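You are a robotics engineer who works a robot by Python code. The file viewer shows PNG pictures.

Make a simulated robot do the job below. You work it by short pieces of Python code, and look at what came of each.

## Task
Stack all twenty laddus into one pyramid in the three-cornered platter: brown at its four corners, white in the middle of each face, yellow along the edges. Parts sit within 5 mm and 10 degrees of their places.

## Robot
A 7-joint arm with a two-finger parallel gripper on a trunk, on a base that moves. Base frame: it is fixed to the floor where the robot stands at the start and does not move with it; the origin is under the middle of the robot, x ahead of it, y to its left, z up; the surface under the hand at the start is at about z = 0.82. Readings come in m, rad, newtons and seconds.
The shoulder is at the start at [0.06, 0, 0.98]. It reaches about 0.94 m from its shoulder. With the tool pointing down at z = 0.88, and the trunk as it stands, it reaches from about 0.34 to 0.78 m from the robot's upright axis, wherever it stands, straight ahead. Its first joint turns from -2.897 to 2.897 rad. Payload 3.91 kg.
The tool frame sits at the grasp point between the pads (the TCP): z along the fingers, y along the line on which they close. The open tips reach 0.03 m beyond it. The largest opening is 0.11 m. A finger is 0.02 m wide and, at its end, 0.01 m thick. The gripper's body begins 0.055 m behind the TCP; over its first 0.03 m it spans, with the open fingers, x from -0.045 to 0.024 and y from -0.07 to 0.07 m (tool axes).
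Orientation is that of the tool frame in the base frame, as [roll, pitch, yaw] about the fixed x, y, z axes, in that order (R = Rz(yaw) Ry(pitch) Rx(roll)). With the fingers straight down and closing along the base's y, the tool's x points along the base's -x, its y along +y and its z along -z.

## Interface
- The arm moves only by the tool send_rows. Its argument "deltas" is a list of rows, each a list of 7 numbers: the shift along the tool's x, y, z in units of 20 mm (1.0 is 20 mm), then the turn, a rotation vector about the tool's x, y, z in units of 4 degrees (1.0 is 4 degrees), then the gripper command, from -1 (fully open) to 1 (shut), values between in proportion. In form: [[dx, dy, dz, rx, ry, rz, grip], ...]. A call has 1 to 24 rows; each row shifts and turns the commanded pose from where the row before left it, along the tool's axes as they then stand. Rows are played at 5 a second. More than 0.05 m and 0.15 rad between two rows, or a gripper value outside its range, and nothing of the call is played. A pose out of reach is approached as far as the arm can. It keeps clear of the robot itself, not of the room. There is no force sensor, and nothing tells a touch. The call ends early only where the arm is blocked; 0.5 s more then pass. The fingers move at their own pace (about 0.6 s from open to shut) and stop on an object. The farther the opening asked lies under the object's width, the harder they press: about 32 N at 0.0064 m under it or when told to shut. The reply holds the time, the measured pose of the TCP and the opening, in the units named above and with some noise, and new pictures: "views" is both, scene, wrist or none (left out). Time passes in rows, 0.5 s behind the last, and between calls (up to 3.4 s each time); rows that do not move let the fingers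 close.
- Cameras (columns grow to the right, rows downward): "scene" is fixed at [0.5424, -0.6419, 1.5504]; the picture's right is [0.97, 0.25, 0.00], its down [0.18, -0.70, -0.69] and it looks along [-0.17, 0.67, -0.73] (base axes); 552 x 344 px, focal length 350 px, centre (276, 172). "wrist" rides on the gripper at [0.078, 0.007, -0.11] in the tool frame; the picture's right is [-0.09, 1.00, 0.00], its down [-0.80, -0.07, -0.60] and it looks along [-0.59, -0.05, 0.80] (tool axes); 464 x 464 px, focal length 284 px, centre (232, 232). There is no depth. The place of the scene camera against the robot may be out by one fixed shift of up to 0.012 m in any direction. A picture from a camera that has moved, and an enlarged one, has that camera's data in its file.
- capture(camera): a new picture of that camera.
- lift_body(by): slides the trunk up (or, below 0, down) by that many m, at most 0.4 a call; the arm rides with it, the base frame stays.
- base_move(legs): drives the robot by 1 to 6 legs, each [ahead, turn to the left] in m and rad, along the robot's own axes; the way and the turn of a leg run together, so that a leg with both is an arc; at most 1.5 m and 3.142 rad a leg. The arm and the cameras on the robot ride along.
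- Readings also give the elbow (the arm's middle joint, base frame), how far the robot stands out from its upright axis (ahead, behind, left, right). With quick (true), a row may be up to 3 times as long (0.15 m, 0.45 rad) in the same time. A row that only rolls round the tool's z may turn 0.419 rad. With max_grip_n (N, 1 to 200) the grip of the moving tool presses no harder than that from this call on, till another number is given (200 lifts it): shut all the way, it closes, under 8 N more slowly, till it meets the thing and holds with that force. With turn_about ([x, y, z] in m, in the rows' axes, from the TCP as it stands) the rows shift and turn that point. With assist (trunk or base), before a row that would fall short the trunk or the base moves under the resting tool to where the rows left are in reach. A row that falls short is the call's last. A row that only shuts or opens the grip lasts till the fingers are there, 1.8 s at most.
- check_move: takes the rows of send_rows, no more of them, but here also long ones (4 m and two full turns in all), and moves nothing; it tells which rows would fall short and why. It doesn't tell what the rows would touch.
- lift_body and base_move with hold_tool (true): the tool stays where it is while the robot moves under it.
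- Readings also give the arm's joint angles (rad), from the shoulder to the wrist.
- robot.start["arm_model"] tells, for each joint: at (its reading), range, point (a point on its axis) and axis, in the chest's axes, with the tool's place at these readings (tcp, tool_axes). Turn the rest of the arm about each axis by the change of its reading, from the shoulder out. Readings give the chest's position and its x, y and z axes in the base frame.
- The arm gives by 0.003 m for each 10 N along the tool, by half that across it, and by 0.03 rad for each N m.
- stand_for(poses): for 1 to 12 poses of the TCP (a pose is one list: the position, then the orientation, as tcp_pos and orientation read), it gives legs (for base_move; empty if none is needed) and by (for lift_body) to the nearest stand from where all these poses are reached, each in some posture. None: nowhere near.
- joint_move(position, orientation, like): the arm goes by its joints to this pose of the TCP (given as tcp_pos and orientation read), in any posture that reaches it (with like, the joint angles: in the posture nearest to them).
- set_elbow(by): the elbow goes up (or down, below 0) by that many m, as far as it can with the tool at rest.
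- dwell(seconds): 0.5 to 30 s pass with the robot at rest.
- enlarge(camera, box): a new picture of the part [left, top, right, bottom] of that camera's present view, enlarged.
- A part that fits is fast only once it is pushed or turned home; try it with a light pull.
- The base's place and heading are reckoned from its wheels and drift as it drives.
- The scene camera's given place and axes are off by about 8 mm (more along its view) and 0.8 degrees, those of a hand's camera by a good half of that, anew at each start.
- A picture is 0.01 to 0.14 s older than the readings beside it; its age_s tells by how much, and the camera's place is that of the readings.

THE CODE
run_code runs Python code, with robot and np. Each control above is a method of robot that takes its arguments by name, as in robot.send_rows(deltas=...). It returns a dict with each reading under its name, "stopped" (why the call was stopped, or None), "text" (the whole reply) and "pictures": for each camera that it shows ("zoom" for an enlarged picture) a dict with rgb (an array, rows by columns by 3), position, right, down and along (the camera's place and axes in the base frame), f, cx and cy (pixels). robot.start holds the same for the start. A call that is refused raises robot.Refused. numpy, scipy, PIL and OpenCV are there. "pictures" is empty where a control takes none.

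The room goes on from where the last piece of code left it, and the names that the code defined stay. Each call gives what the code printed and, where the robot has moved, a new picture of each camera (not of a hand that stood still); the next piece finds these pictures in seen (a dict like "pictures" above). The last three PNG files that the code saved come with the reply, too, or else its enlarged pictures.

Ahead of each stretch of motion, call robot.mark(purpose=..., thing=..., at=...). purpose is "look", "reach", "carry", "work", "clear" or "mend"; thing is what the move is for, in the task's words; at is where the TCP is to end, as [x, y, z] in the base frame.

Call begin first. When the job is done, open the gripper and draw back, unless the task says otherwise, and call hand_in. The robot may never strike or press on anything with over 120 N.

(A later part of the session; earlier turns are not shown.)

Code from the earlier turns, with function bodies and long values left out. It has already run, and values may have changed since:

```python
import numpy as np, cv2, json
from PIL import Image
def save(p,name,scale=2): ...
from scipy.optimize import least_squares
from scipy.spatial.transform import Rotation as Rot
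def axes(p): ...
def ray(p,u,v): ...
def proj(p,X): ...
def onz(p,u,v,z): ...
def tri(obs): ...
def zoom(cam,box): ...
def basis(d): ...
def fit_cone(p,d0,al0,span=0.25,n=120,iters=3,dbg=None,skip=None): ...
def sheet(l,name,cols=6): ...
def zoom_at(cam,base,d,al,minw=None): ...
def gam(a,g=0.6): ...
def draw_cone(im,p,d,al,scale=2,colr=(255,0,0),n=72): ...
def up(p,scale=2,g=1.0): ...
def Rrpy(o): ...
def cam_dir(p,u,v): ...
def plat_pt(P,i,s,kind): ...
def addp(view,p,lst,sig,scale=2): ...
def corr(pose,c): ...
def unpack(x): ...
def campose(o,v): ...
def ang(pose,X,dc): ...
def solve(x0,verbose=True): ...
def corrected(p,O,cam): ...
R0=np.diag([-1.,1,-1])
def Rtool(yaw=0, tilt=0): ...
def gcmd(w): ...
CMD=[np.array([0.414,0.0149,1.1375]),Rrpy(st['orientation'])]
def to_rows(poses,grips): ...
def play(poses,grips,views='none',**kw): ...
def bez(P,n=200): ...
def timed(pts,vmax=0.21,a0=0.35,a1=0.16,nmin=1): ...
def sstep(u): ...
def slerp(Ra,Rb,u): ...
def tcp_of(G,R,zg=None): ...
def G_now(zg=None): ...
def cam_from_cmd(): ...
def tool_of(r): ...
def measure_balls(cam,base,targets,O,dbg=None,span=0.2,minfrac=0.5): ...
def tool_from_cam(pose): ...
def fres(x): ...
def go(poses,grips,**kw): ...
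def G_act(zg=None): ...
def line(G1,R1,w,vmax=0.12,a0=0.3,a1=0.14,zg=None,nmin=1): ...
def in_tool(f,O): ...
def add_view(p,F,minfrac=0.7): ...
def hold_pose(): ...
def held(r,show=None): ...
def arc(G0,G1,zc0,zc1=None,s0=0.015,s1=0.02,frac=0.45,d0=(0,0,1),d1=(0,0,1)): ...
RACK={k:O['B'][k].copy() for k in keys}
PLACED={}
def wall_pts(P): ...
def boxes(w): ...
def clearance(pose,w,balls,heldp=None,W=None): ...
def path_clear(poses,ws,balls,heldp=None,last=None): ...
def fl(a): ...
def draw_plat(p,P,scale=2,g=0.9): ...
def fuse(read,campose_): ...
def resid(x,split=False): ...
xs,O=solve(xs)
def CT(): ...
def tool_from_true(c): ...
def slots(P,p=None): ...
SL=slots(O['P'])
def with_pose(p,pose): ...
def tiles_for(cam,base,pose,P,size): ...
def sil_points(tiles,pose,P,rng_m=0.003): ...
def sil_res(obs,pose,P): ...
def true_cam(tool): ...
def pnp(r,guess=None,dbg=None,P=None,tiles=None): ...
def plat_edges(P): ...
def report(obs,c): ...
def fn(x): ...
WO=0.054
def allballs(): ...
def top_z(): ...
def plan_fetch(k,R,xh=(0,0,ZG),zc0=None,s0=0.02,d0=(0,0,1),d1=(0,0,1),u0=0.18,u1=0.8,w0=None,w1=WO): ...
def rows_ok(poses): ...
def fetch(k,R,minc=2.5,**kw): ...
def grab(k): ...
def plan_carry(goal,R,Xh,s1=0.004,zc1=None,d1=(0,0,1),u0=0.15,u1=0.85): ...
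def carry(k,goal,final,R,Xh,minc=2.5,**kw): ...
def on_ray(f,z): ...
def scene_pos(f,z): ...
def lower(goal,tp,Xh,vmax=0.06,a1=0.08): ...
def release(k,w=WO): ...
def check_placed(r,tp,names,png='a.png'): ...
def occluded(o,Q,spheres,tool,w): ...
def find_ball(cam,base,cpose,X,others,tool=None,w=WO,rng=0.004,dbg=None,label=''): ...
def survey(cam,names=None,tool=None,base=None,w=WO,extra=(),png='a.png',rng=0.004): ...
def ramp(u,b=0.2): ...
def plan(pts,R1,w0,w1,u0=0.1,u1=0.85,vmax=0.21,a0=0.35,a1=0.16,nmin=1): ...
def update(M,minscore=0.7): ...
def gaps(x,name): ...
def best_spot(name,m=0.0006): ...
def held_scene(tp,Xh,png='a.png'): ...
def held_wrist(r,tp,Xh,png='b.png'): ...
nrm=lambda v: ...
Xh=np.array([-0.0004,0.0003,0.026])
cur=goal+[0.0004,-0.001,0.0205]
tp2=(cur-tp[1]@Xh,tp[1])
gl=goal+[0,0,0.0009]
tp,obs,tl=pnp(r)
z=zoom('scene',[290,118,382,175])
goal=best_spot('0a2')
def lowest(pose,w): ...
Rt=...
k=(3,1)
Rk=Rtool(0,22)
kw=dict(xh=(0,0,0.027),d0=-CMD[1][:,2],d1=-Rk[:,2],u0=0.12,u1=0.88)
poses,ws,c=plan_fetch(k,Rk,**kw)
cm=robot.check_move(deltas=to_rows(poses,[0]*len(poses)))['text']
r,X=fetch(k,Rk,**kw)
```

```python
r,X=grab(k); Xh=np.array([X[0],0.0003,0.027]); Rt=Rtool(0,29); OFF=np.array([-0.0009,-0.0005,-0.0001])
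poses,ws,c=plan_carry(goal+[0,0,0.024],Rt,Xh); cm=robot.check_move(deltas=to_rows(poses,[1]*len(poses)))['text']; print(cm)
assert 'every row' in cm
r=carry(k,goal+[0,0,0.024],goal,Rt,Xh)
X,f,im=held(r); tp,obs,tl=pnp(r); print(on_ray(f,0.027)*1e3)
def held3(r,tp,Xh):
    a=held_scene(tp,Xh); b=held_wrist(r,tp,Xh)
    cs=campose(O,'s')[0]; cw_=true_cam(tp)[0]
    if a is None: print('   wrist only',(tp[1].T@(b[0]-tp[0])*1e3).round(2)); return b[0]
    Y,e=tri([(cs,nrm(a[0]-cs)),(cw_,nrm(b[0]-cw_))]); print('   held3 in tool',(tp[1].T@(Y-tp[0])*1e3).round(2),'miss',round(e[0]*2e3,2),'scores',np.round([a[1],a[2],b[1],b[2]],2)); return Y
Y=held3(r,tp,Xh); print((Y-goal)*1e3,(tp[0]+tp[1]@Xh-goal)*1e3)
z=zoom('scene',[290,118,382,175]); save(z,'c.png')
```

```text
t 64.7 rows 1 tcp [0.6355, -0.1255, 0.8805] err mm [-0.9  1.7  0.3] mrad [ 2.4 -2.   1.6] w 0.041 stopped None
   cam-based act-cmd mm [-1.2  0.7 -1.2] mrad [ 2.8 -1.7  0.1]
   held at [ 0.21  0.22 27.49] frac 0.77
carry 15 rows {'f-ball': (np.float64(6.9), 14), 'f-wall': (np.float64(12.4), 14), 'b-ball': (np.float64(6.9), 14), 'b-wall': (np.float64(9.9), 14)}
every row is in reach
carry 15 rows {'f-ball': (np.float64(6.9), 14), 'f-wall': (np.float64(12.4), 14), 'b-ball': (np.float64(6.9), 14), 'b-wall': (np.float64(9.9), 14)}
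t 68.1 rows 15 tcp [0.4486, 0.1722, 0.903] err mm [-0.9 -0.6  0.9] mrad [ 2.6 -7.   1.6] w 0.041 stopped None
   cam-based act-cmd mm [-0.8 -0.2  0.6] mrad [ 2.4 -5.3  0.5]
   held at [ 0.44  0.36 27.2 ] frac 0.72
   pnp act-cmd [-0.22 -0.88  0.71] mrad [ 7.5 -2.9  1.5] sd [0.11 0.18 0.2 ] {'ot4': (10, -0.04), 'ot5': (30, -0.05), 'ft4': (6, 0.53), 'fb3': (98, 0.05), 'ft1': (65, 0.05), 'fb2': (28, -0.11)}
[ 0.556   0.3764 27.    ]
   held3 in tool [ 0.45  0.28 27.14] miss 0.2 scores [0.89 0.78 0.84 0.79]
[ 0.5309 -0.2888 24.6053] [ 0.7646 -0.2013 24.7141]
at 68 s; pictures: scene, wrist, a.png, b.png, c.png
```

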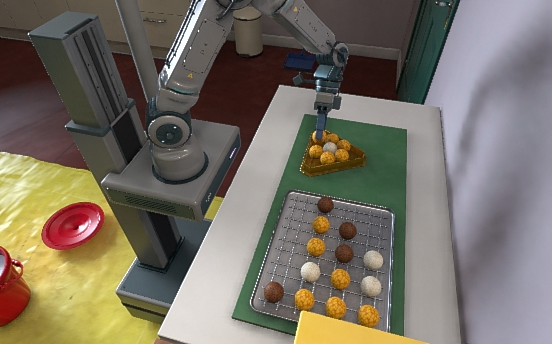

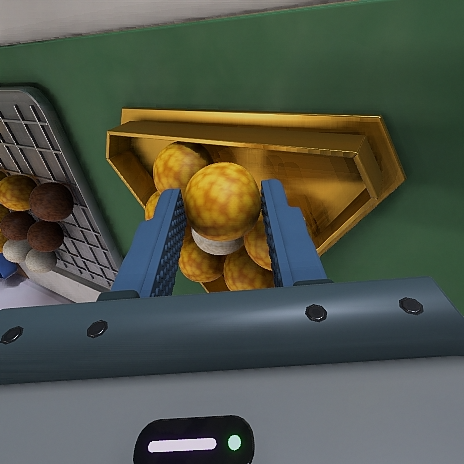

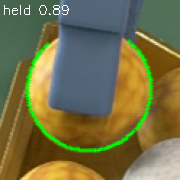

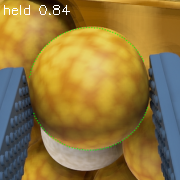

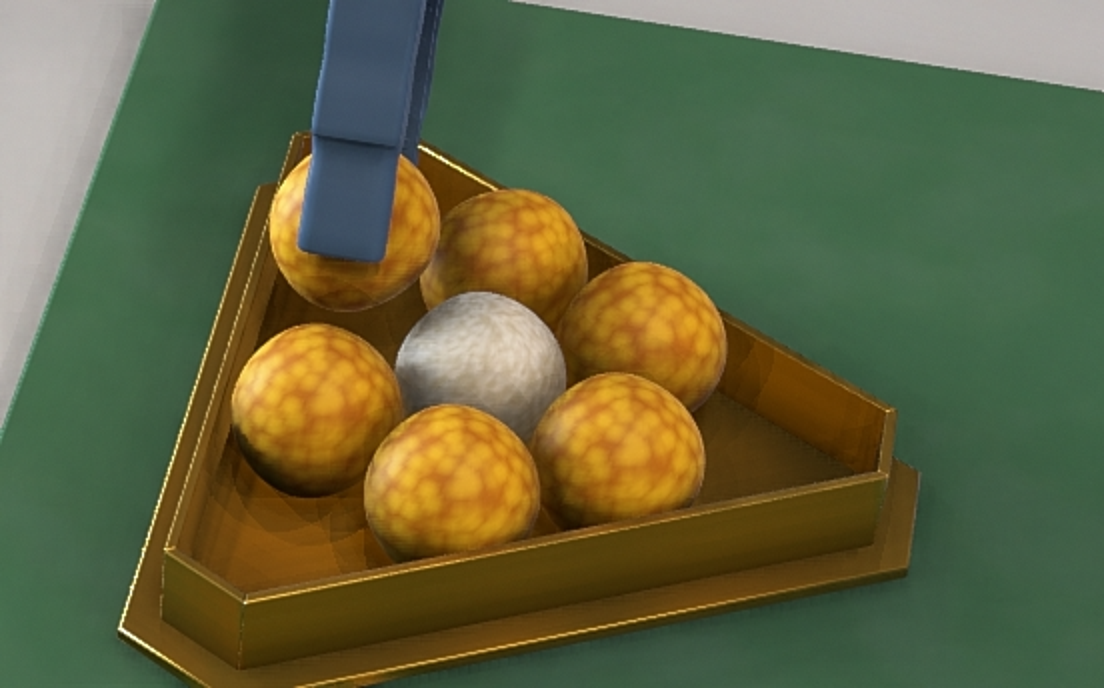

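```python
Xh=np.array([0.00045,0.0003,0.0271]); gl=goal+[0,0,0.005]
print({a:round(b*1e3,1) for a,b in clearance((gl-tp[1]@Xh,tp[1]),0.0416,list(PLACED.values()),Xh).items()})
r=lower(gl,(Y-tp[1]@Xh,tp[1]),Xh)
r=release(k); tp,obs,tl=pnp(r); PLACED['0a2']=goal.copy()
M=survey('scene',tool=tp); M2=survey('wrist',tool=tp,png='b.png')
z=zoom('scene',[290,118,382,175]); save(z,'c.png')
```

```text
{'f-ball': np.float64(1.4), 'f-wall': np.float64(10.9), 'b-ball': np.float64(0.9), 'b-wall': np.float64(0.8)}
   lower by [ -0.5   0.3 -19.6]
t 69.4 rows 4 tcp [0.4481, 0.1725, 0.8833] err mm [-0.9 -0.6  0.8] mrad [ 2.6 -7.   2.6] w 0.041 stopped None
   cam-based act-cmd mm [-2.2  0.1 -0.8] mrad [ 1.1 -5.3  2. ]
t 70.0 rows 1 tcp [0.4482, 0.1723, 0.8838] err mm [-0.8 -0.8  1.3] mrad [ 1.6 -4.   4.6] w 0.054 stopped None
   cam-based act-cmd mm [-2.2  0.  -0.4] mrad [ 0.9 -4.2  1.9]
   pnp act-cmd [-0.83 -1.01  0.62] mrad [ 8.6 -3.7  2.5] sd [0.09 0.16 0.2 ] {'ot4': (10, -0.07), 'ot5': (23, -0.08), 'ft4': (6, 0.57), 'fb3': (95, 0.02), 'ft1': (40, 0.05), 'fb2': (17, -0.11)}
    scene 0b1 [0.8 0.4 0. ] score 1.00 vis 0.49
    scene 0a1 [ 0.8 -0.7  0. ] score 0.92 vis 0.73
    scene 0b0 [ 0.8 -0.5  0. ] score 0.96 vis 0.72
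    scene 0c0 [0.7 0.2 0. ] score 0.93 vis 0.59
    scene 0c1 [0.7 0.5 0. ] score 0.97 vis 0.60
    scene 0b2 [ 0.2 -0.7  0. ] score 0.99 vis 0.48
    scene 0a2 [-0.7  0.   0. ] score 0.93 vis 0.35
    wrist 0b1 [ 1.1 -0.3  0. ] score 0.98 vis 0.38
    wrist 0a1 [ 0.7 -0.2  0. ] score 0.85 vis 0.40
    wrist 0b2 [-0.2 -0.8  0. ] score 0.81 vis 0.28
    wrist 0a2 [-0.3 -0.5  0. ] score 0.84 vis 0.81
at 70 s; pictures: scene, wrist, a.png, b.png, c.png
```

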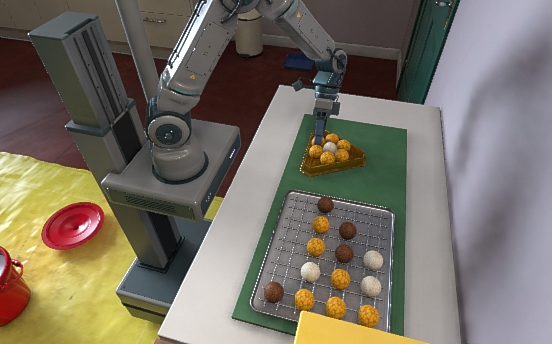

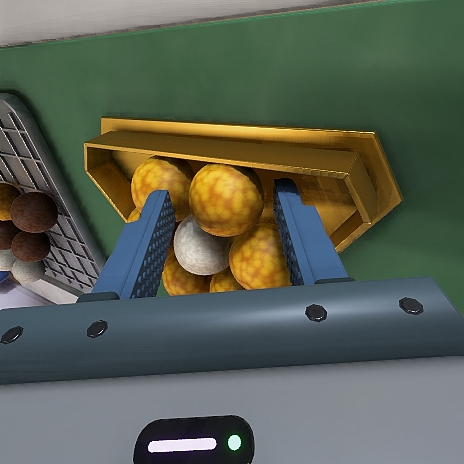

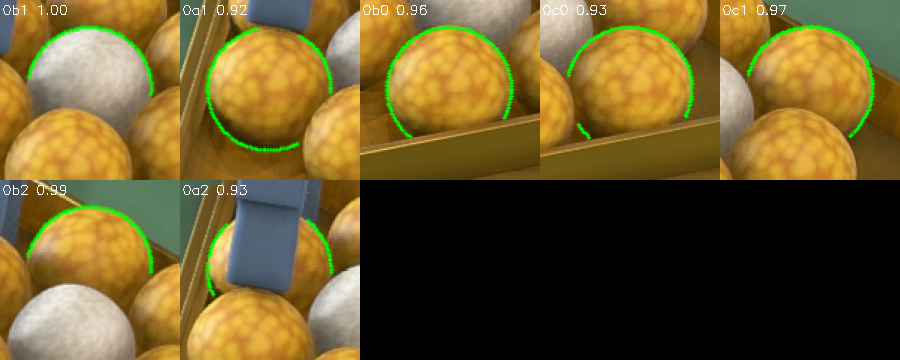

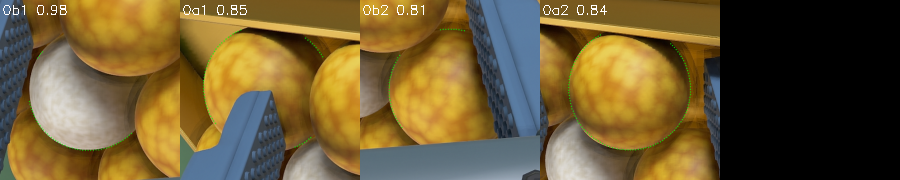

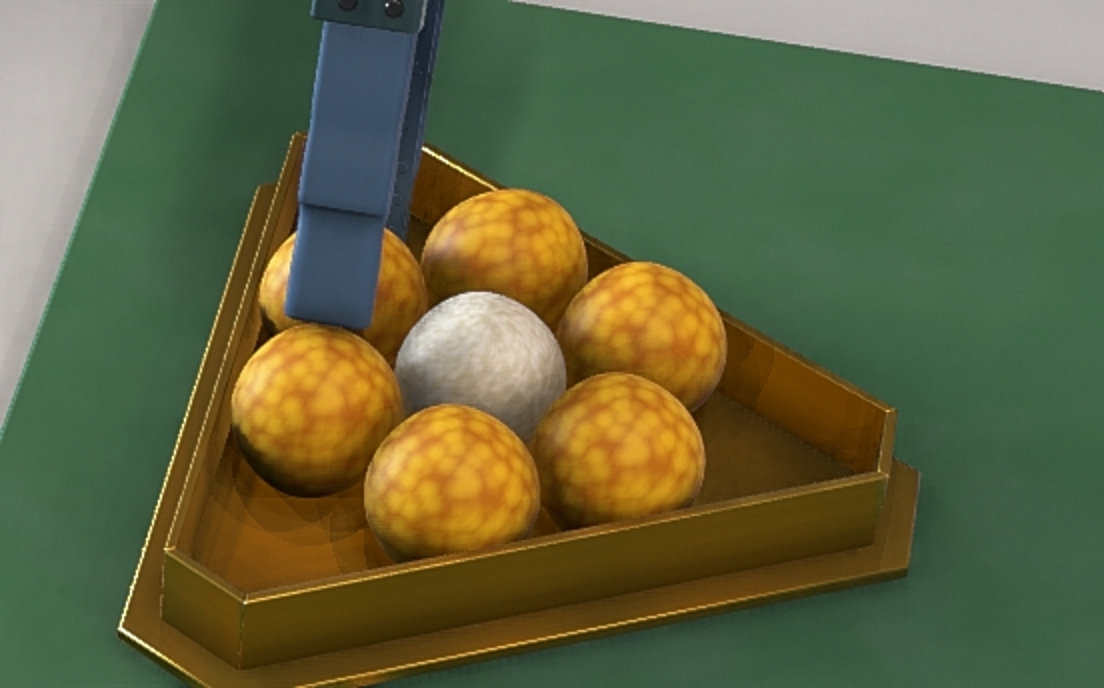

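```python
PLACED['0a2']=SL['0a2']+[-0.0005,-0.0002,0]
OFF=np.array([-0.0009,-0.0005,-0.0001])
def pick_and_hover(k,name,R,zt=0.027,hov=0.024,d0=(0,0,1),Rk=None,**kw):
    global r,goal,Xh,tp,Y
    Rk=R if Rk is None else Rk
    r,X=fetch(k,Rk,xh=(0,0,zt),d0=d0,u0=0.12,u1=0.88,**kw)
    assert abs(X[0])<0.003 and abs(X[1])<0.003 and 0.0235<X[2]<0.0288
    r,X=grab(k); 
    Xh=np.array([X[0],0.00025,0.5*(zt+X[2])]); Xh[0]+=(X[2]-Xh[2])*0.6
    goal=best_spot(name) if name[0]=='0' else pocket(name)
    r=carry(k,goal+[0,0,hov],goal,R,Xh)
    tp,obs,tl=pnp(r); Y=held3(r,tp,Xh); print('   ball-goal',((Y-goal)*1e3).round(2),'planned grip',(Xh*1e3).round(2))
k=(1,0); pick_and_hover(k,'0a0',Rtool(60),zt=0.0272,d0=-CMD[1][:,2])
z=zoom('scene',[290,118,382,175]); save(z,'c.png')
```

```text
fetch (1, 0) 15 rows {'f-ball': (np.float64(3.3), 0), 'f-wall': (np.float64(9.6), 0)}
t 73.4 rows 15 tcp [0.5075, -0.0721, 0.8806] err mm [-1.   0.9 -1.6] mrad [ 3.  -4.7  6.4] w 0.054 stopped None
   cam-based act-cmd mm [-1.2  1.2 -3. ] mrad [ 2.6 -4.4  3.7]
   held at [ 1.9  -0.06 25.5 ] frac 0.86
t 74.5 rows 1 tcp [0.509, -0.0731, 0.8822] err mm [ 0.5 -0.1  0. ] mrad [ 1.4 -1.5  3.4] w 0.0408 stopped None
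   cam-based act-cmd mm [-0.5  0.3 -0.3] mrad [ 1.3 -1.5  3.6]
   held at [ 1.35  0.32 25.97] frac 0.8
   spot 0a0 [-0.12 -0.27] gaps [0.48 0.49 0.54 1.55]
carry 11 rows {'f-ball': (np.float64(12.4), 10), 'f-wall': (np.float64(18.6), 10), 'b-ball': (np.float64(6.8), 10), 'b-wall': (np.float64(9.8), 10)}
t 77.1 rows 11 tcp [0.4481, 0.0747, 0.9039] err mm [-1.7 -1.3 -1.1] mrad [2.5 0.4 1.4] w 0.041 stopped None
   cam-based act-cmd mm [-1.4 -1.8 -1.6] mrad [2.6 0.8 0.9]
   pnp act-cmd [-0.18 -0.7  -3.87] mrad [2.6 0.7 3.2] sd [0.12 0.1  0.62] {'ft5': (37, 0.05), 'fb3': (75, 0.0), 'fb4': (15, -0.03), 'fb5': (37, -0.01)}
   held3 in tool [ 1.88  0.22 24.14] miss 0.87 scores [0.97 0.62 0.9  0.8 ]
   ball-goal [ 0.28 -0.94 22.68] planned grip [ 0.98  0.25 26.58]
at 77 s; pictures: scene, wrist, a.png, b.png, c.png
```

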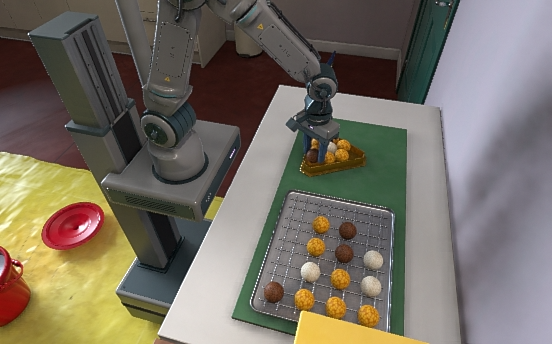

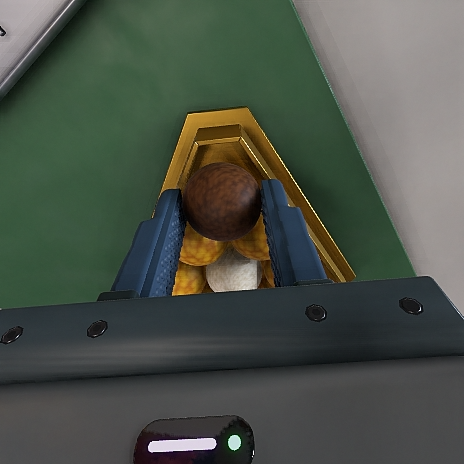

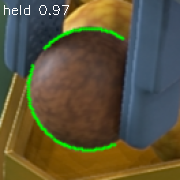

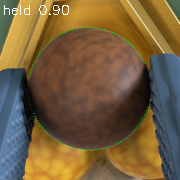

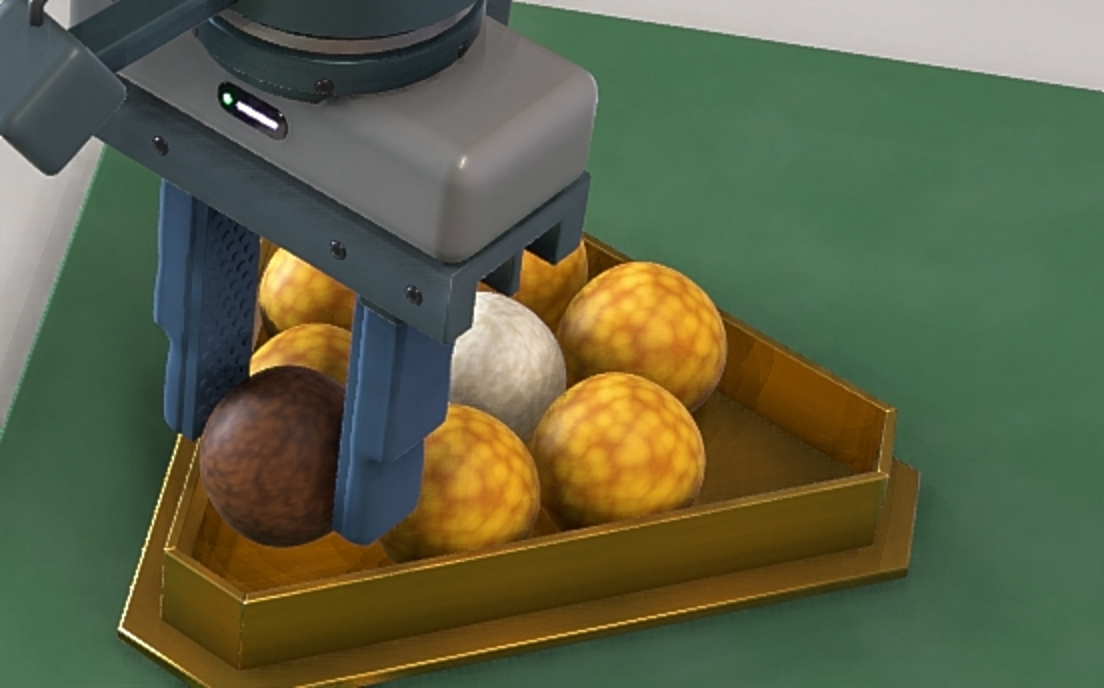

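```python
def pnp(r,guess=None,dbg=None,P=None,tiles=None):
    P=O['P'] if P is None else P
    base=r['pictures']['wrist']
    tool0=fuse(tool_of(r),(base['position'],axes(base))) if guess is None else guess
    tool0=(0.6*tool0[0]+0.4*(CMD[0]+OFF),tool0[1])
    def tool(x): return tool0[0]+x[:3],Rot.from_rotvec(x[3:6]).as_matrix()@tool0[1]
    if tiles is None: tiles=tiles_for('wrist',base,true_cam(tool0),P,155)
    x=np.zeros(6)
    for rng_m in(0.004,0.0015):
        obs=sil_points(tiles,true_cam(tool(x)),P,rng_m)
        kk=[(k,j) for k,j,_ in obs]; w=np.array([np.sqrt(min(1,2.0/kk.count(q))) for q in kk])
        fn=lambda x:np.r_[sil_res(obs,true_cam(tool(x)),P)/0.0003*w,x[:3]/0.0006,x[3:]/0.0012]
        s=least_squares(fn,x,loss='soft_l1',f_scale=1,x_scale=1e-3); x=s.x
    e=sil_res(obs,true_cam(tool(x)),P); t=tool(x); cnt={}
    for (k,j,_),ee in zip(obs,e): cnt.setdefault(f'{k}{j}',[]).append(ee)
    print('   pnp act-cmd',((t[0]-CMD[0])*1e3).round(2),'mrad',(Rot.from_matrix(t[1]@CMD[1].T).as_rotvec()*1e3).round(1),'sd',(np.sqrt(np.diag(np.linalg.inv(s.jac.T@s.jac)))[:3]*1e3).round(2),{k:(len(v),round(float(np.median(v))*1e3,2)) for k,v in cnt.items()})
    return t,obs,tiles
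tp,obs,tl=pnp(r,tiles=tl)
a=held_scene(tp,Xh,None); b=held_wrist(r,tp,Xh,None)
print('scene',tp[1].T@(a[0]-tp[0])*1e3,(a[0]-goal)*1e3,'wrist',tp[1].T@(b[0]-tp[0])*1e3,(b[0]-goal)*1e3)
Y=held3(r,tp,Xh); print((Y-goal)*1e3)
X,f,im=held(r)
```

```text
pnp act-cmd [-1.23 -1.6  -0.58] mrad [2.4 0.6 1.1] sd [0.3  0.41 0.6 ] {'fb5': (1, 0.14), 'fb3': (1, 0.11)}
scene [ 0.6873 -0.853  26.583 ] [ 0.7569 -1.3376 23.5193] wrist [ 0.9263  0.1633 26.5844] [-0.2431 -1.0376 23.5193]
   held3 in tool [-0.11 -0.03 27.93] miss 0.45 scores [0.96 0.62 0.9  0.8 ]
[ 0.4405 -0.2338 22.1743]
   held at [ 1.22  0.32 26.05] frac 0.86
at 77 s; pictures: a.png, b.png
```

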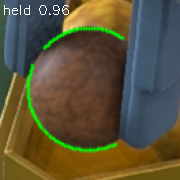

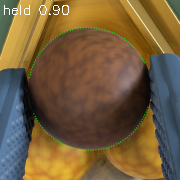

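```python
for rg in (0.004,0.0025,0.0015):
    ob=sil_points(tl,true_cam(tp),O['P'],rg); print(rg,len(ob)); 
    if ob: report(ob,true_cam(tp))
z=with_pose(zoom('wrist',[150,90,300,240]),true_cam(tp)); im=draw_plat(z,O['P'],2,0.7)
Ed=plat_edges(O['P'])
for a_,b_ in zip(Ed['fb'],np.roll(Ed['fb'],-1,0)):
    for q in proj(z,a_+(b_-a_)*np.linspace(0,1,30)[:,None])*2: cv2.circle(im,(int(q[0]),int(q[1])),1,(255,255,255),-1)
Image.fromarray(im).save('a.png')
```

```text
0.004 9
{'ft5': (2, 0.08), 'fb4': (1, 3.75), 'fb5': (1, -0.13), 'fb3': (5, -1.97)}
0.0025 5
{'fb5': (1, -0.5), 'fb3': (4, -1.07)}
0.0015 2
{'fb5': (1, -0.32), 'fb3': (1, -0.41)}
at 77 s; pictures: a.png
```

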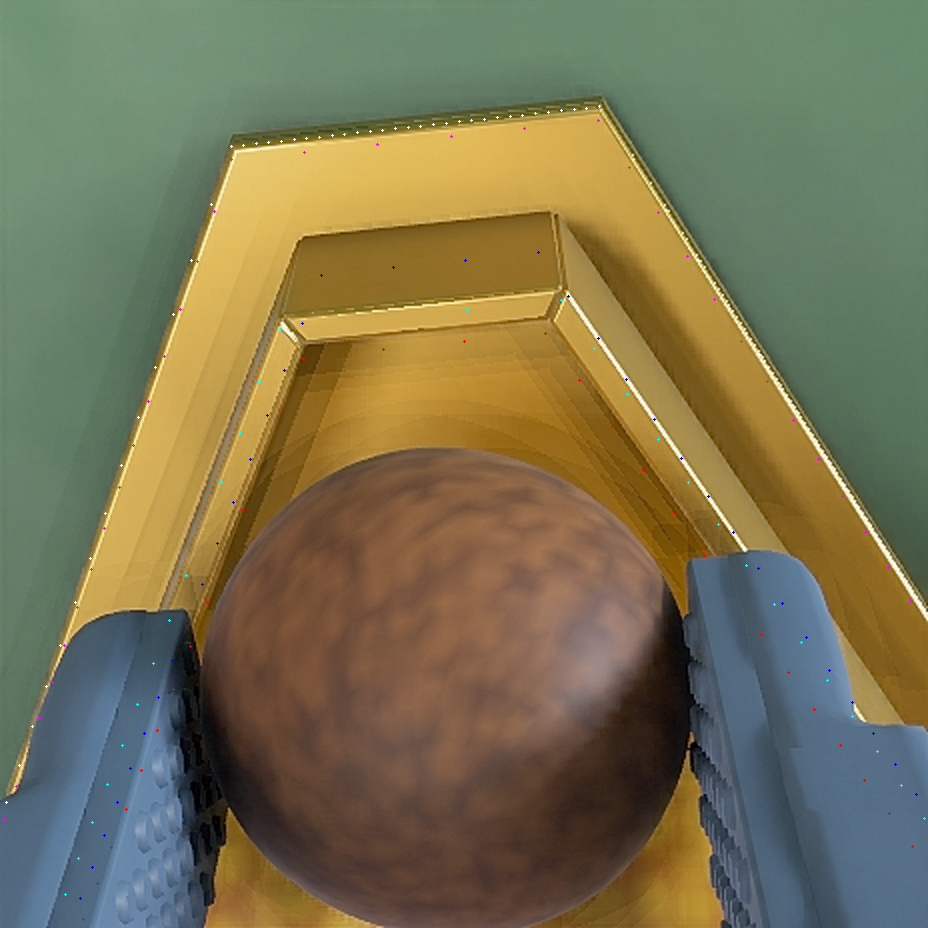

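```python
tp,obs,tl=pnp(r)
a=held_scene(tp,Xh,None); b=held_wrist(r,tp,Xh,None)
print('scene',tp[1].T@(a[0]-tp[0])*1e3,(a[0]-goal)*1e3,'wrist',tp[1].T@(b[0]-tp[0])*1e3,(b[0]-goal)*1e3)
Y=held3(r,tp,Xh); print((Y-goal)*1e3)
z=with_pose(zoom('wrist',[150,90,300,240]),true_cam(tp)); im=draw_plat(z,O['P'],2,0.7); Image.fromarray(im).save('c.png')
```

```text
pnp act-cmd [-0.77 -1.01 -0.63] mrad [2.7 0.5 1.1] sd [0.19 0.17 0.38] {'ft5': (38, -0.02), 'fb3': (75, -0.24), 'fb4': (15, 0.15), 'fb5': (38, -0.08), 'ft2': (1, 0.06), 'ft3': (1, -0.02)}
scene [ 1.4068 -0.8058 26.5817] [ 0.8129 -1.3384 23.4652] wrist [ 0.9263  0.1633 26.5844] [ 0.2129 -0.4384 23.4652]
   held3 in tool [ 0.2   0.06 27.92] miss 0.1 scores [0.96 0.62 0.9  0.8 ]
[ 0.6608  0.1463 22.1343]
at 77 s; pictures: a.png, b.png, c.png
```

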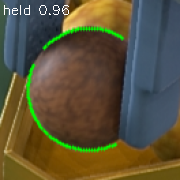

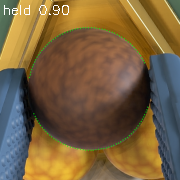

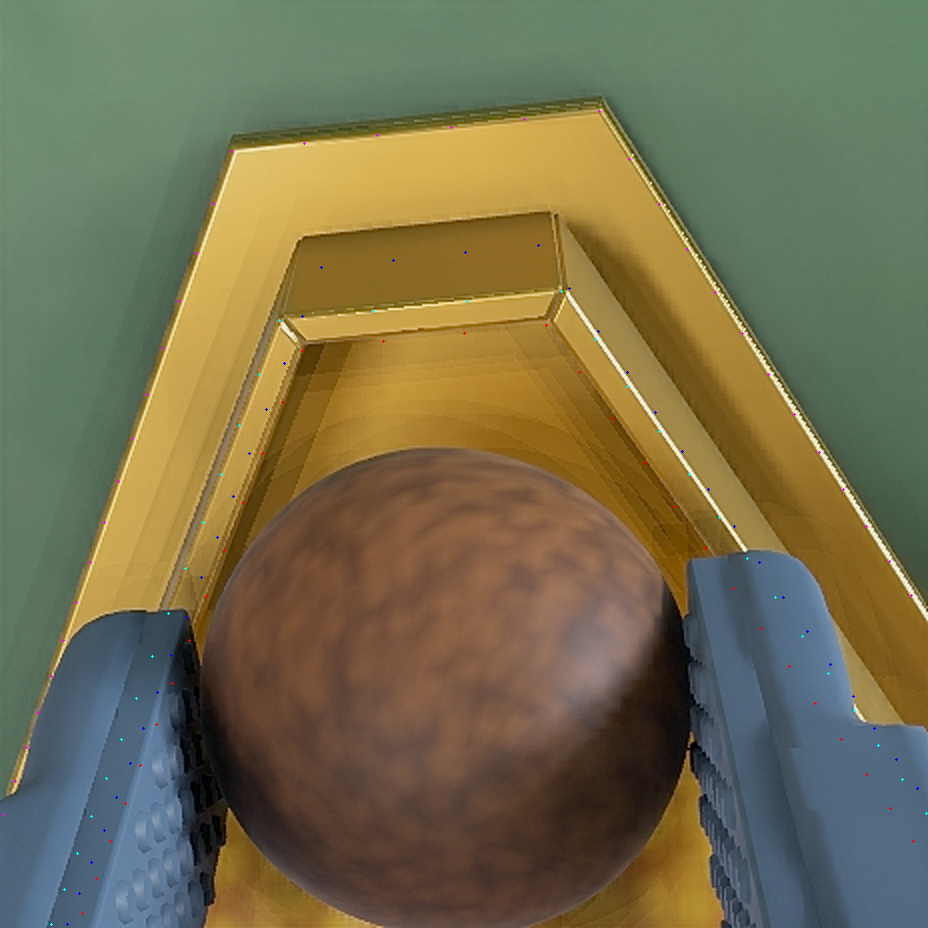

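```python
def corner_lower(tp,Xh,cur,goal,margin=0.0011):
    tip=lowest(tp,0.0416); dz=tip-(O['P'][2]+O['P'][7]+margin)
    gl=np.array([goal[0],goal[1],cur[2]-dz]); print('   ball will be',round((gl[2]-goal[2])*1e3,1),'mm over the floor')
    return lower(gl,(cur-tp[1]@Xh,tp[1]),Xh)
Xh=np.array([0.0011,0.0002,0.0263])
r=corner_lower(tp,Xh,goal+[0.0003,-0.0007,0.0237],goal)
r=release(k); tp,obs,tl=pnp(r); PLACED['0a0']=goal.copy()
M2=survey('wrist',tool=tp,png='b.png')
```

```text
ball will be 6.8 mm over the floor
   lower by [ -0.3   0.7 -16.9]
t 78.3 rows 4 tcp [0.4488, 0.0756, 0.8875] err mm [-0.7 -1.1 -0.6] mrad [2.5 0.4 3.4] w 0.041 stopped None
   cam-based act-cmd mm [-1.  -0.2 -1.4] mrad [ 1.3 -0.3  4.2]
t 78.9 rows 1 tcp [0.4479, 0.0764, 0.8875] err mm [-1.6 -0.3 -0.6] mrad [2.5 0.4 3.4] w 0.054 stopped None
   cam-based act-cmd mm [ 0.3 -0.4 -1.3] mrad [1.2 1.  4.7]
   pnp act-cmd [-0.89 -0.35 -0.69] mrad [1.9 0.7 3.8] sd [0.21 0.17 0.71] {'ft5': (22, -0.04), 'fb3': (37, -0.11), 'fb4': (15, 0.12), 'fb5': (14, -0.15)}
    wrist 0a1 [ 0.9 -1.   0. ] score 0.79 vis 0.47
    wrist 0b0 [ 0.5 -0.1  0. ] score 0.80 vis 0.42
    wrist 0a0 [-0.2 -0.9  0. ] score 0.80 vis 0.79
at 79 s; pictures: scene, wrist, b.png
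```

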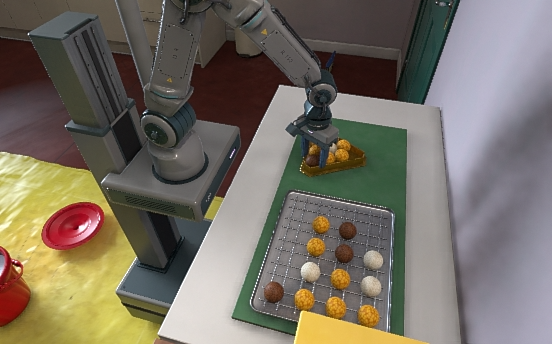

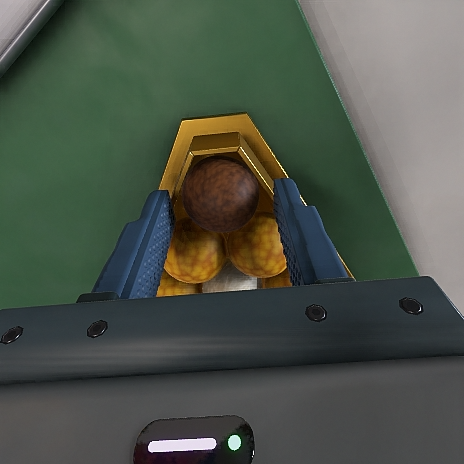

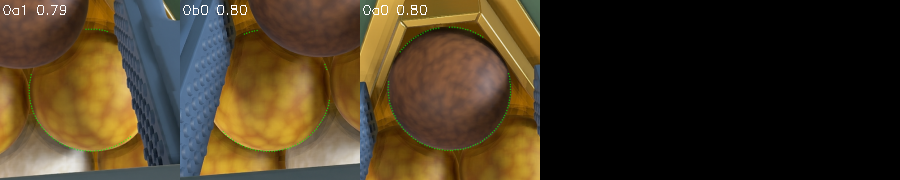

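```python
PLACED['0a0']=SL['0a0']+[-0.0002,-0.0007,0]
k=(2,1); pick_and_hover(k,'0d0',R0,zt=0.0273)
M2=survey('wrist',tool=tp,w=0.0416,extra=[Y],png='c.png')
```

```text
fetch (2, 1) 14 rows {'f-ball': (np.float64(5.8), 13), 'f-wall': (np.float64(4.2), 0)}
t 82.0 rows 14 tcp [0.5723, -0.137, 0.8834] err mm [ 0.  -0.   1.1] mrad [-1.6 -0.   3.6] w 0.054 stopped None
   cam-based act-cmd mm [-1.1 -0.4 -0.9] mrad [-0.8 -0.2  2. ]
   held at [ 1.07  0.62 28.8 ] frac 0.78
Traceback (most recent call last):
  File "code50", line 3, in <module>
    k=(2,1); pick_and_hover(k,'0d0',R0,zt=0.0273)
             ~~~~~~~~~~~~~~^^^^^^^^^^^^^^^^^^^^^^
  File "code45", line 8, in pick_and_hover
    assert abs(X[0])<0.003 and abs(X[1])<0.003 and 0.0235<X[2]<0.0288
           ^^^^^^^^^^^^^^^^^^^^^^^^^^^^^^^^^^^^^^^^^^^^^^^^^^^^^^^^^^
AssertionError
at 82 s; pictures: scene, wrist, 391_zoom.png
```

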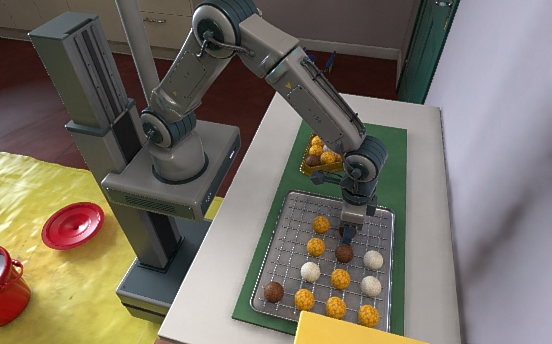

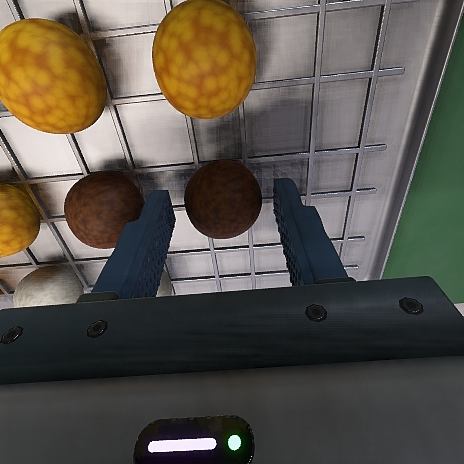

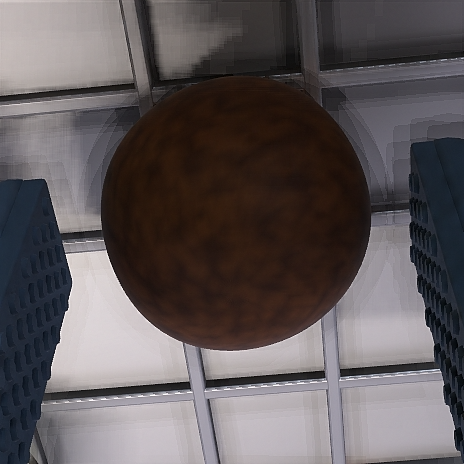

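```python
def grab(k,shift=None):
    if shift is None: r=go(hold_pose(),[1.0],max_grip_n=8)
    else:
        p=CMD[0]+CMD[1]@np.array(shift); r=go([(p,CMD[1].copy())]*2,[gcmd(WO),1.0],max_grip_n=8)
    assert 0.039<r['gripper_width']<0.043
    del RACK[k]; X,f,im=held(r); return r,X
r,X=grab(k,[0.0008,0.0003,0.0013])
Xh=np.array([X[0],0.00025,0.5*(0.027+X[2])]); Xh[0]+=(X[2]-Xh[2])*0.6
goal=best_spot('0d0')
r=carry(k,goal+[0,0,0.024],goal,R0,Xh)
tp,obs,tl=pnp(r); Y=held3(r,tp,Xh); print('   ball-goal',((Y-goal)*1e3).round(2),'planned grip',(Xh*1e3).round(2))
M2=survey('wrist',tool=tp,w=0.0416,extra=[Y],png='c.png')
```

```text
t 83.5 rows 2 tcp [0.5704, -0.1368, 0.8814] err mm [-1.1 -0.1  0.4] mrad [-1.6 -0.   5.6] w 0.0408 stopped None
   cam-based act-cmd mm [-2.   0.2  0.7] mrad [ 0.5 -1.   4.3]
   held at [-0.58  0.13 26.51] frac 0.67
   spot 0d0 [0.21 0.02] gaps [0.54 0.54 0.57 0.64]
carry 14 rows {'f-ball': (np.float64(12.1), 13), 'f-wall': (np.float64(18.8), 13), 'b-ball': (np.float64(6.9), 13), 'b-wall': (np.float64(9.9), 13)}
t 86.6 rows 14 tcp [0.5587, 0.1391, 0.9041] err mm [ 0.   0.6 -1. ] mrad [3.6 0.  3.6] w 0.0408 stopped None
   cam-based act-cmd mm [-0.6  0.7 -2. ] mrad [4.3 1.8 3.7]
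   pnp act-cmd [ 0.27 -0.53 -0.21] mrad [3.9 0.9 3.7] sd [0.57 0.23 0.66] {'ot5': (38, 0.1), 'ft1': (43, -0.02)}
   held3 in tool [-0.92  0.14 27.72] miss 0.15 scores [0.97 0.6  0.82 0.8 ]
   ball-goal [ 1.34 -0.03 22.93] planned grip [-0.73  0.25 26.75]
    wrist 0b1 [0.9 0.3 0. ] score 0.64 vis 1.00
    wrist 0b0 [0.9 0.1 0. ] score 0.71 vis 0.79
    wrist 0c0 [0.6 0.1 0. ] score 0.78 vis 0.88
    wrist 0c1 [0.4 0.7 0. ] score 0.61 vis 0.89
    wrist 0b2 [0.3 0.3 0. ] score 0.50 vis 0.92
at 87 s; pictures: scene, wrist, a.png, b.png, c.png
```

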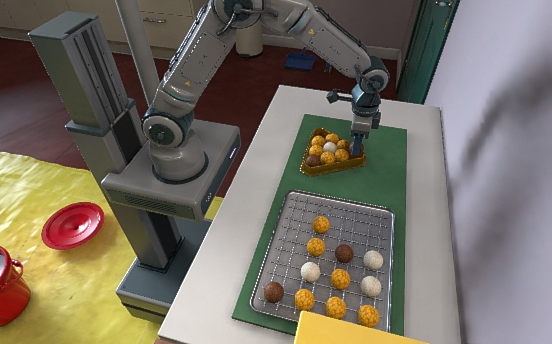

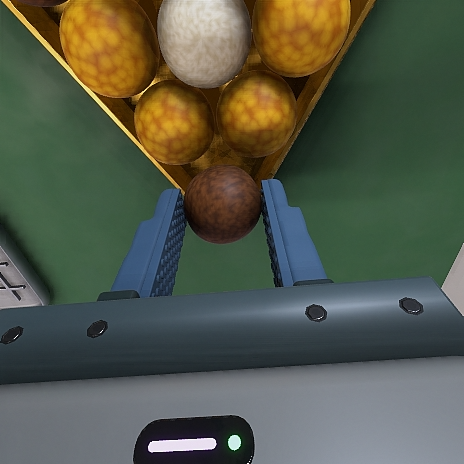

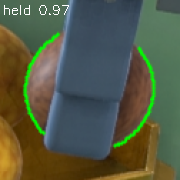

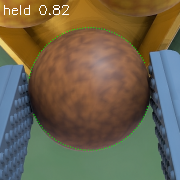

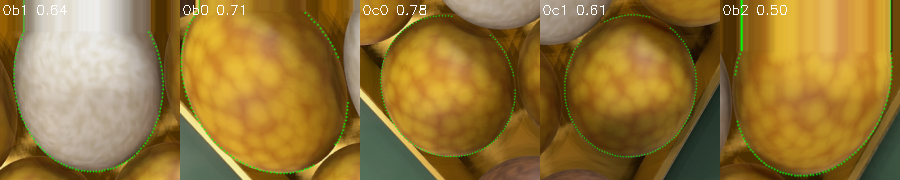

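```python
Xh=np.array([-0.0006,0.0002,0.0271]); tp=(tp[0]-[0,0,0.0005],tp[1])
r=corner_lower(tp,Xh,goal+[0.0012,0,0.023],goal)
r=release(k); tp,obs,tl=pnp(r); PLACED['0d0']=goal.copy()
M2=survey('wrist',tool=tp,names=['0c0','0c1','0d0'],png=None)
OFF=np.array([-0.0007,-0.0005,-0.0001])
k=(2,2); pick_and_hover(k,'0a3',Rtool(-60),zt=0.0268)
z=zoom('scene',[290,118,382,175]); save(z,'c.png')
```

```text
ball will be 6.0 mm over the floor
   lower by [ -1.2   0.  -17. ]
t 87.8 rows 4 tcp [0.5568, 0.1376, 0.8885] err mm [-0.7 -0.9  0.3] mrad [5.6 0.  3.6] w 0.0408 stopped None
   cam-based act-cmd mm [-0.8  0.1 -0.6] mrad [4.5 2.2 2.5]
t 88.3 rows 1 tcp [0.5573, 0.1386, 0.8891] err mm [-0.2  0.1  0.9] mrad [3.6 0.  3.6] w 0.0536 stopped None
   cam-based act-cmd mm [-1.   0.7 -0.7] mrad [5.  1.  2.9]
   pnp act-cmd [-0.74 -0.69  0.2 ] mrad [4.2 0.6 3.3] sd [0.45 0.21 0.51] {'ot5': (45, 0.07), 'ot1': (45, -0.02), 'ot0': (10, -0.06)}
    wrist 0c0 [-0.1  0.   0. ] score 0.72 vis 0.81
    wrist 0c1 [0.5 0.  0. ] score 0.66 vis 0.88
    wrist 0d0 [0.5 0.4 0. ] score 0.84 vis 0.75
fetch (2, 2) 15 rows {'f-ball': (np.float64(5.1), 0), 'f-wall': (np.float64(4.3), 0)}
t 91.8 rows 15 tcp [0.5716, -0.202, 0.8807] err mm [-0.4 -0.9 -1.1] mrad [ 2.8 -4.8  1.6] w 0.0536 stopped None
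   cam-based act-cmd mm [-2.1  0.7 -1.1] mrad [ 3.2 -3.9  0.6]
   held at [ 1.34  0.75 26.19] frac 0.71
t 93.2 rows 1 tcp [0.5718, -0.202, 0.8809] err mm [-0.2 -0.9 -0.9] mrad [ 1.2 -0.   0.6] w 0.0409 stopped None
   cam-based act-cmd mm [-1.8 -0.3 -0.2] mrad [ 4.2 -1.6 -1.1]
   held at [ 1.04  0.39 25.8 ] frac 0.65
   spot 0a3 [0. 0.] gaps [0.66 0.66 0.9  0.95]
carry 17 rows {'f-ball': (np.float64(11.9), 0), 'f-wall': (np.float64(18.3), 16), 'b-ball': (np.float64(7.2), 16), 'b-wall': (np.float64(10.0), 16)}
t 97.0 rows 17 tcp [0.4485, 0.2024, 0.905] err mm [-0.9  0.7  0.3] mrad [-0.6 -1.   0.6] w 0.0409 stopped None
   cam-based act-cmd mm [-1.9  0.6 -0.2] mrad [ 3.9 -2.1  1. ]
   pnp act-cmd [-0.65 -0.93  0.24] mrad [ 1.6 -1.6  0.7] sd [0.16 0.19 0.32] {'ft3': (40, -0.0), 'fb1': (76, 0.03), 'fb2': (15, -0.05), 'fb3': (41, -0.07), 'ft0': (2, -0.03), 'ft1': (1, -0.09)}
   held3 in tool [ 0.17 -0.29 26.85] miss 0.82 scores [0.95 0.62 0.81 0.8 ]
   ball-goal [-0.09 -1.15 23.79] planned grip [ 0.74  0.25 26.3 ]
at 97 s; pictures: scene, wrist, a.png, b.png, c.png
```

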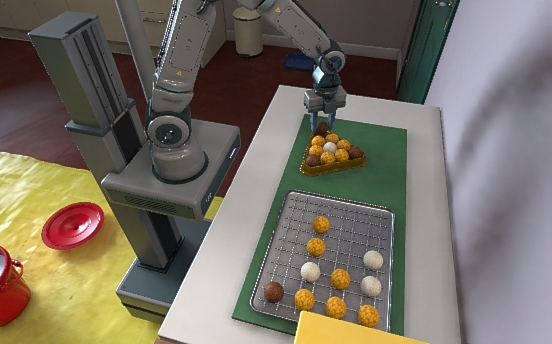

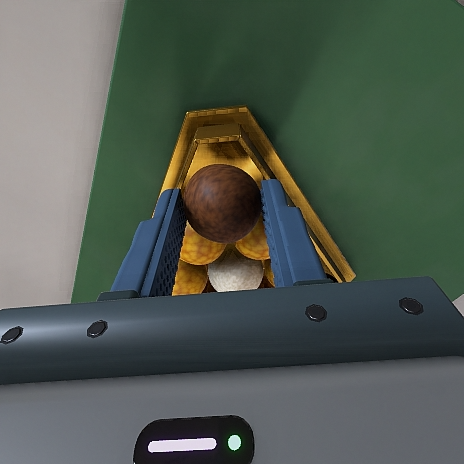

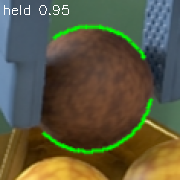

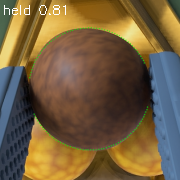

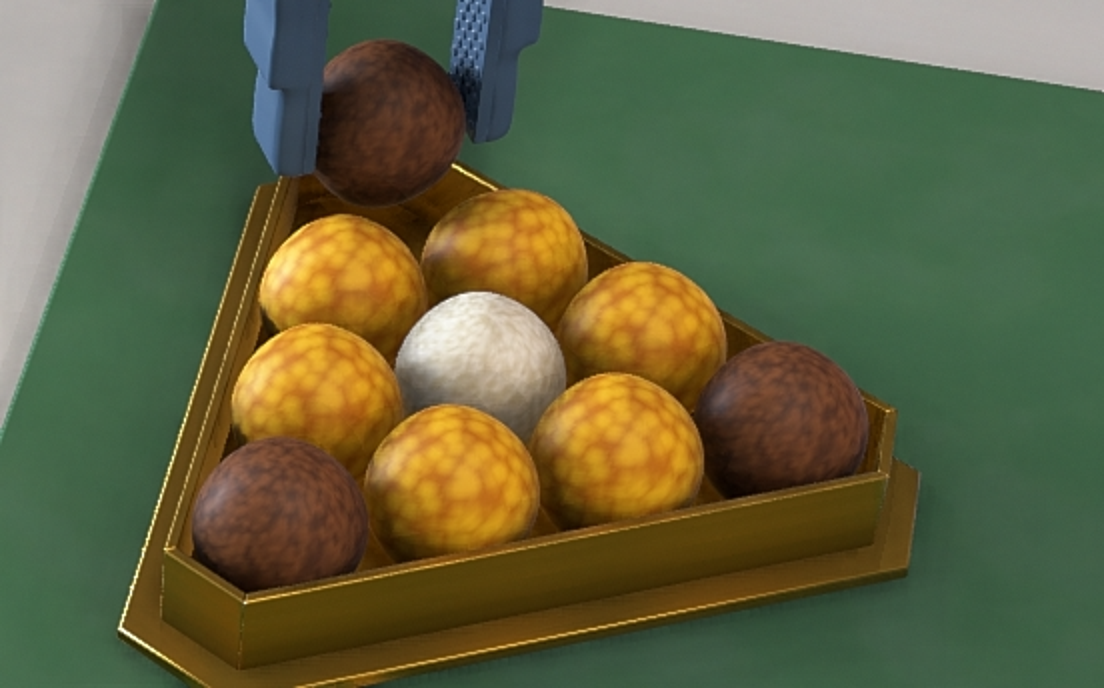

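```python
PLACED['0d0']=SL['0d0']+[0.0005,0.0003,0]
Xh=np.array([0.0005,0.0002,0.0265])
r=corner_lower(tp,Xh,goal+[0,-0.0007,0.024],goal)
r=release(k); PLACED['0a3']=goal.copy()
k=(1,3); Rm=Rtool(-60)
r,X=fetch(k,Rm,xh=(0,0,0.0255))
M=survey('scene')
z=zoom('scene',[290,118,382,175]); save(z,'c.png')
```

```text
ball will be 6.5 mm over the floor
   lower by [  0.    0.7 -17.5]
t 98.3 rows 4 tcp [0.4492, 0.2025, 0.8866] err mm [-0.2  0.1 -0.6] mrad [-0.6 -1.   0.6] w 0.0409 stopped None
   cam-based act-cmd mm [-1.8  0.4 -0.1] mrad [ 3.6 -1.5 -0.4]
t 99.0 rows 1 tcp [0.4493, 0.2023, 0.8866] err mm [-0.1 -0.1 -0.6] mrad [ 1.2 -0.   0.6] w 0.0541 stopped None
   cam-based act-cmd mm [-1.7  0.2 -0.1] mrad [ 3.5 -0.2 -0.5]
fetch (1, 3) 17 rows {'f-ball': (np.float64(6.2), 15), 'f-wall': (np.float64(3.3), 0)}
t 102.9 rows 17 tcp [0.5083, -0.2652, 0.8785] err mm [ 0.4 -0.5 -2. ] mrad [ 1.2 -0.   0.6] w 0.0541 stopped None
   cam-based act-cmd mm [-1.1 -0.3 -2. ] mrad [2.6 0.2 0.4]
   held at [ 0.89  0.88 23.86] frac 0.72
    scene 0b1 [0.7 0.4 0. ] score 1.00 vis 0.49
    scene 0a1 [0.7 0.  0. ] score 0.73 vis 0.58
    scene 0b0 [0.8 0.  0. ] score 0.91 vis 0.64
    scene 0c0 [0.4 0.2 0. ] score 0.95 vis 0.59
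    scene 0c1 [0.7 0.4 0. ] score 0.99 vis 0.48
    scene 0b2 [ 0.2 -0.5  0. ] score 1.00 vis 0.48
    scene 0a2 [-0.6  0.8  0. ] score 0.93 vis 0.56
    scene 0a0 [ 3.  -3.4  0. ] score 0.51 vis 0.61
    scene 0d0 [0.5 0.6 0. ] score 0.96 vis 0.60
    scene 0a3 [ 0.1 -0.5  0. ] score 0.97 vis 0.55
at 103 s; pictures: scene, wrist, a.png, c.png
```

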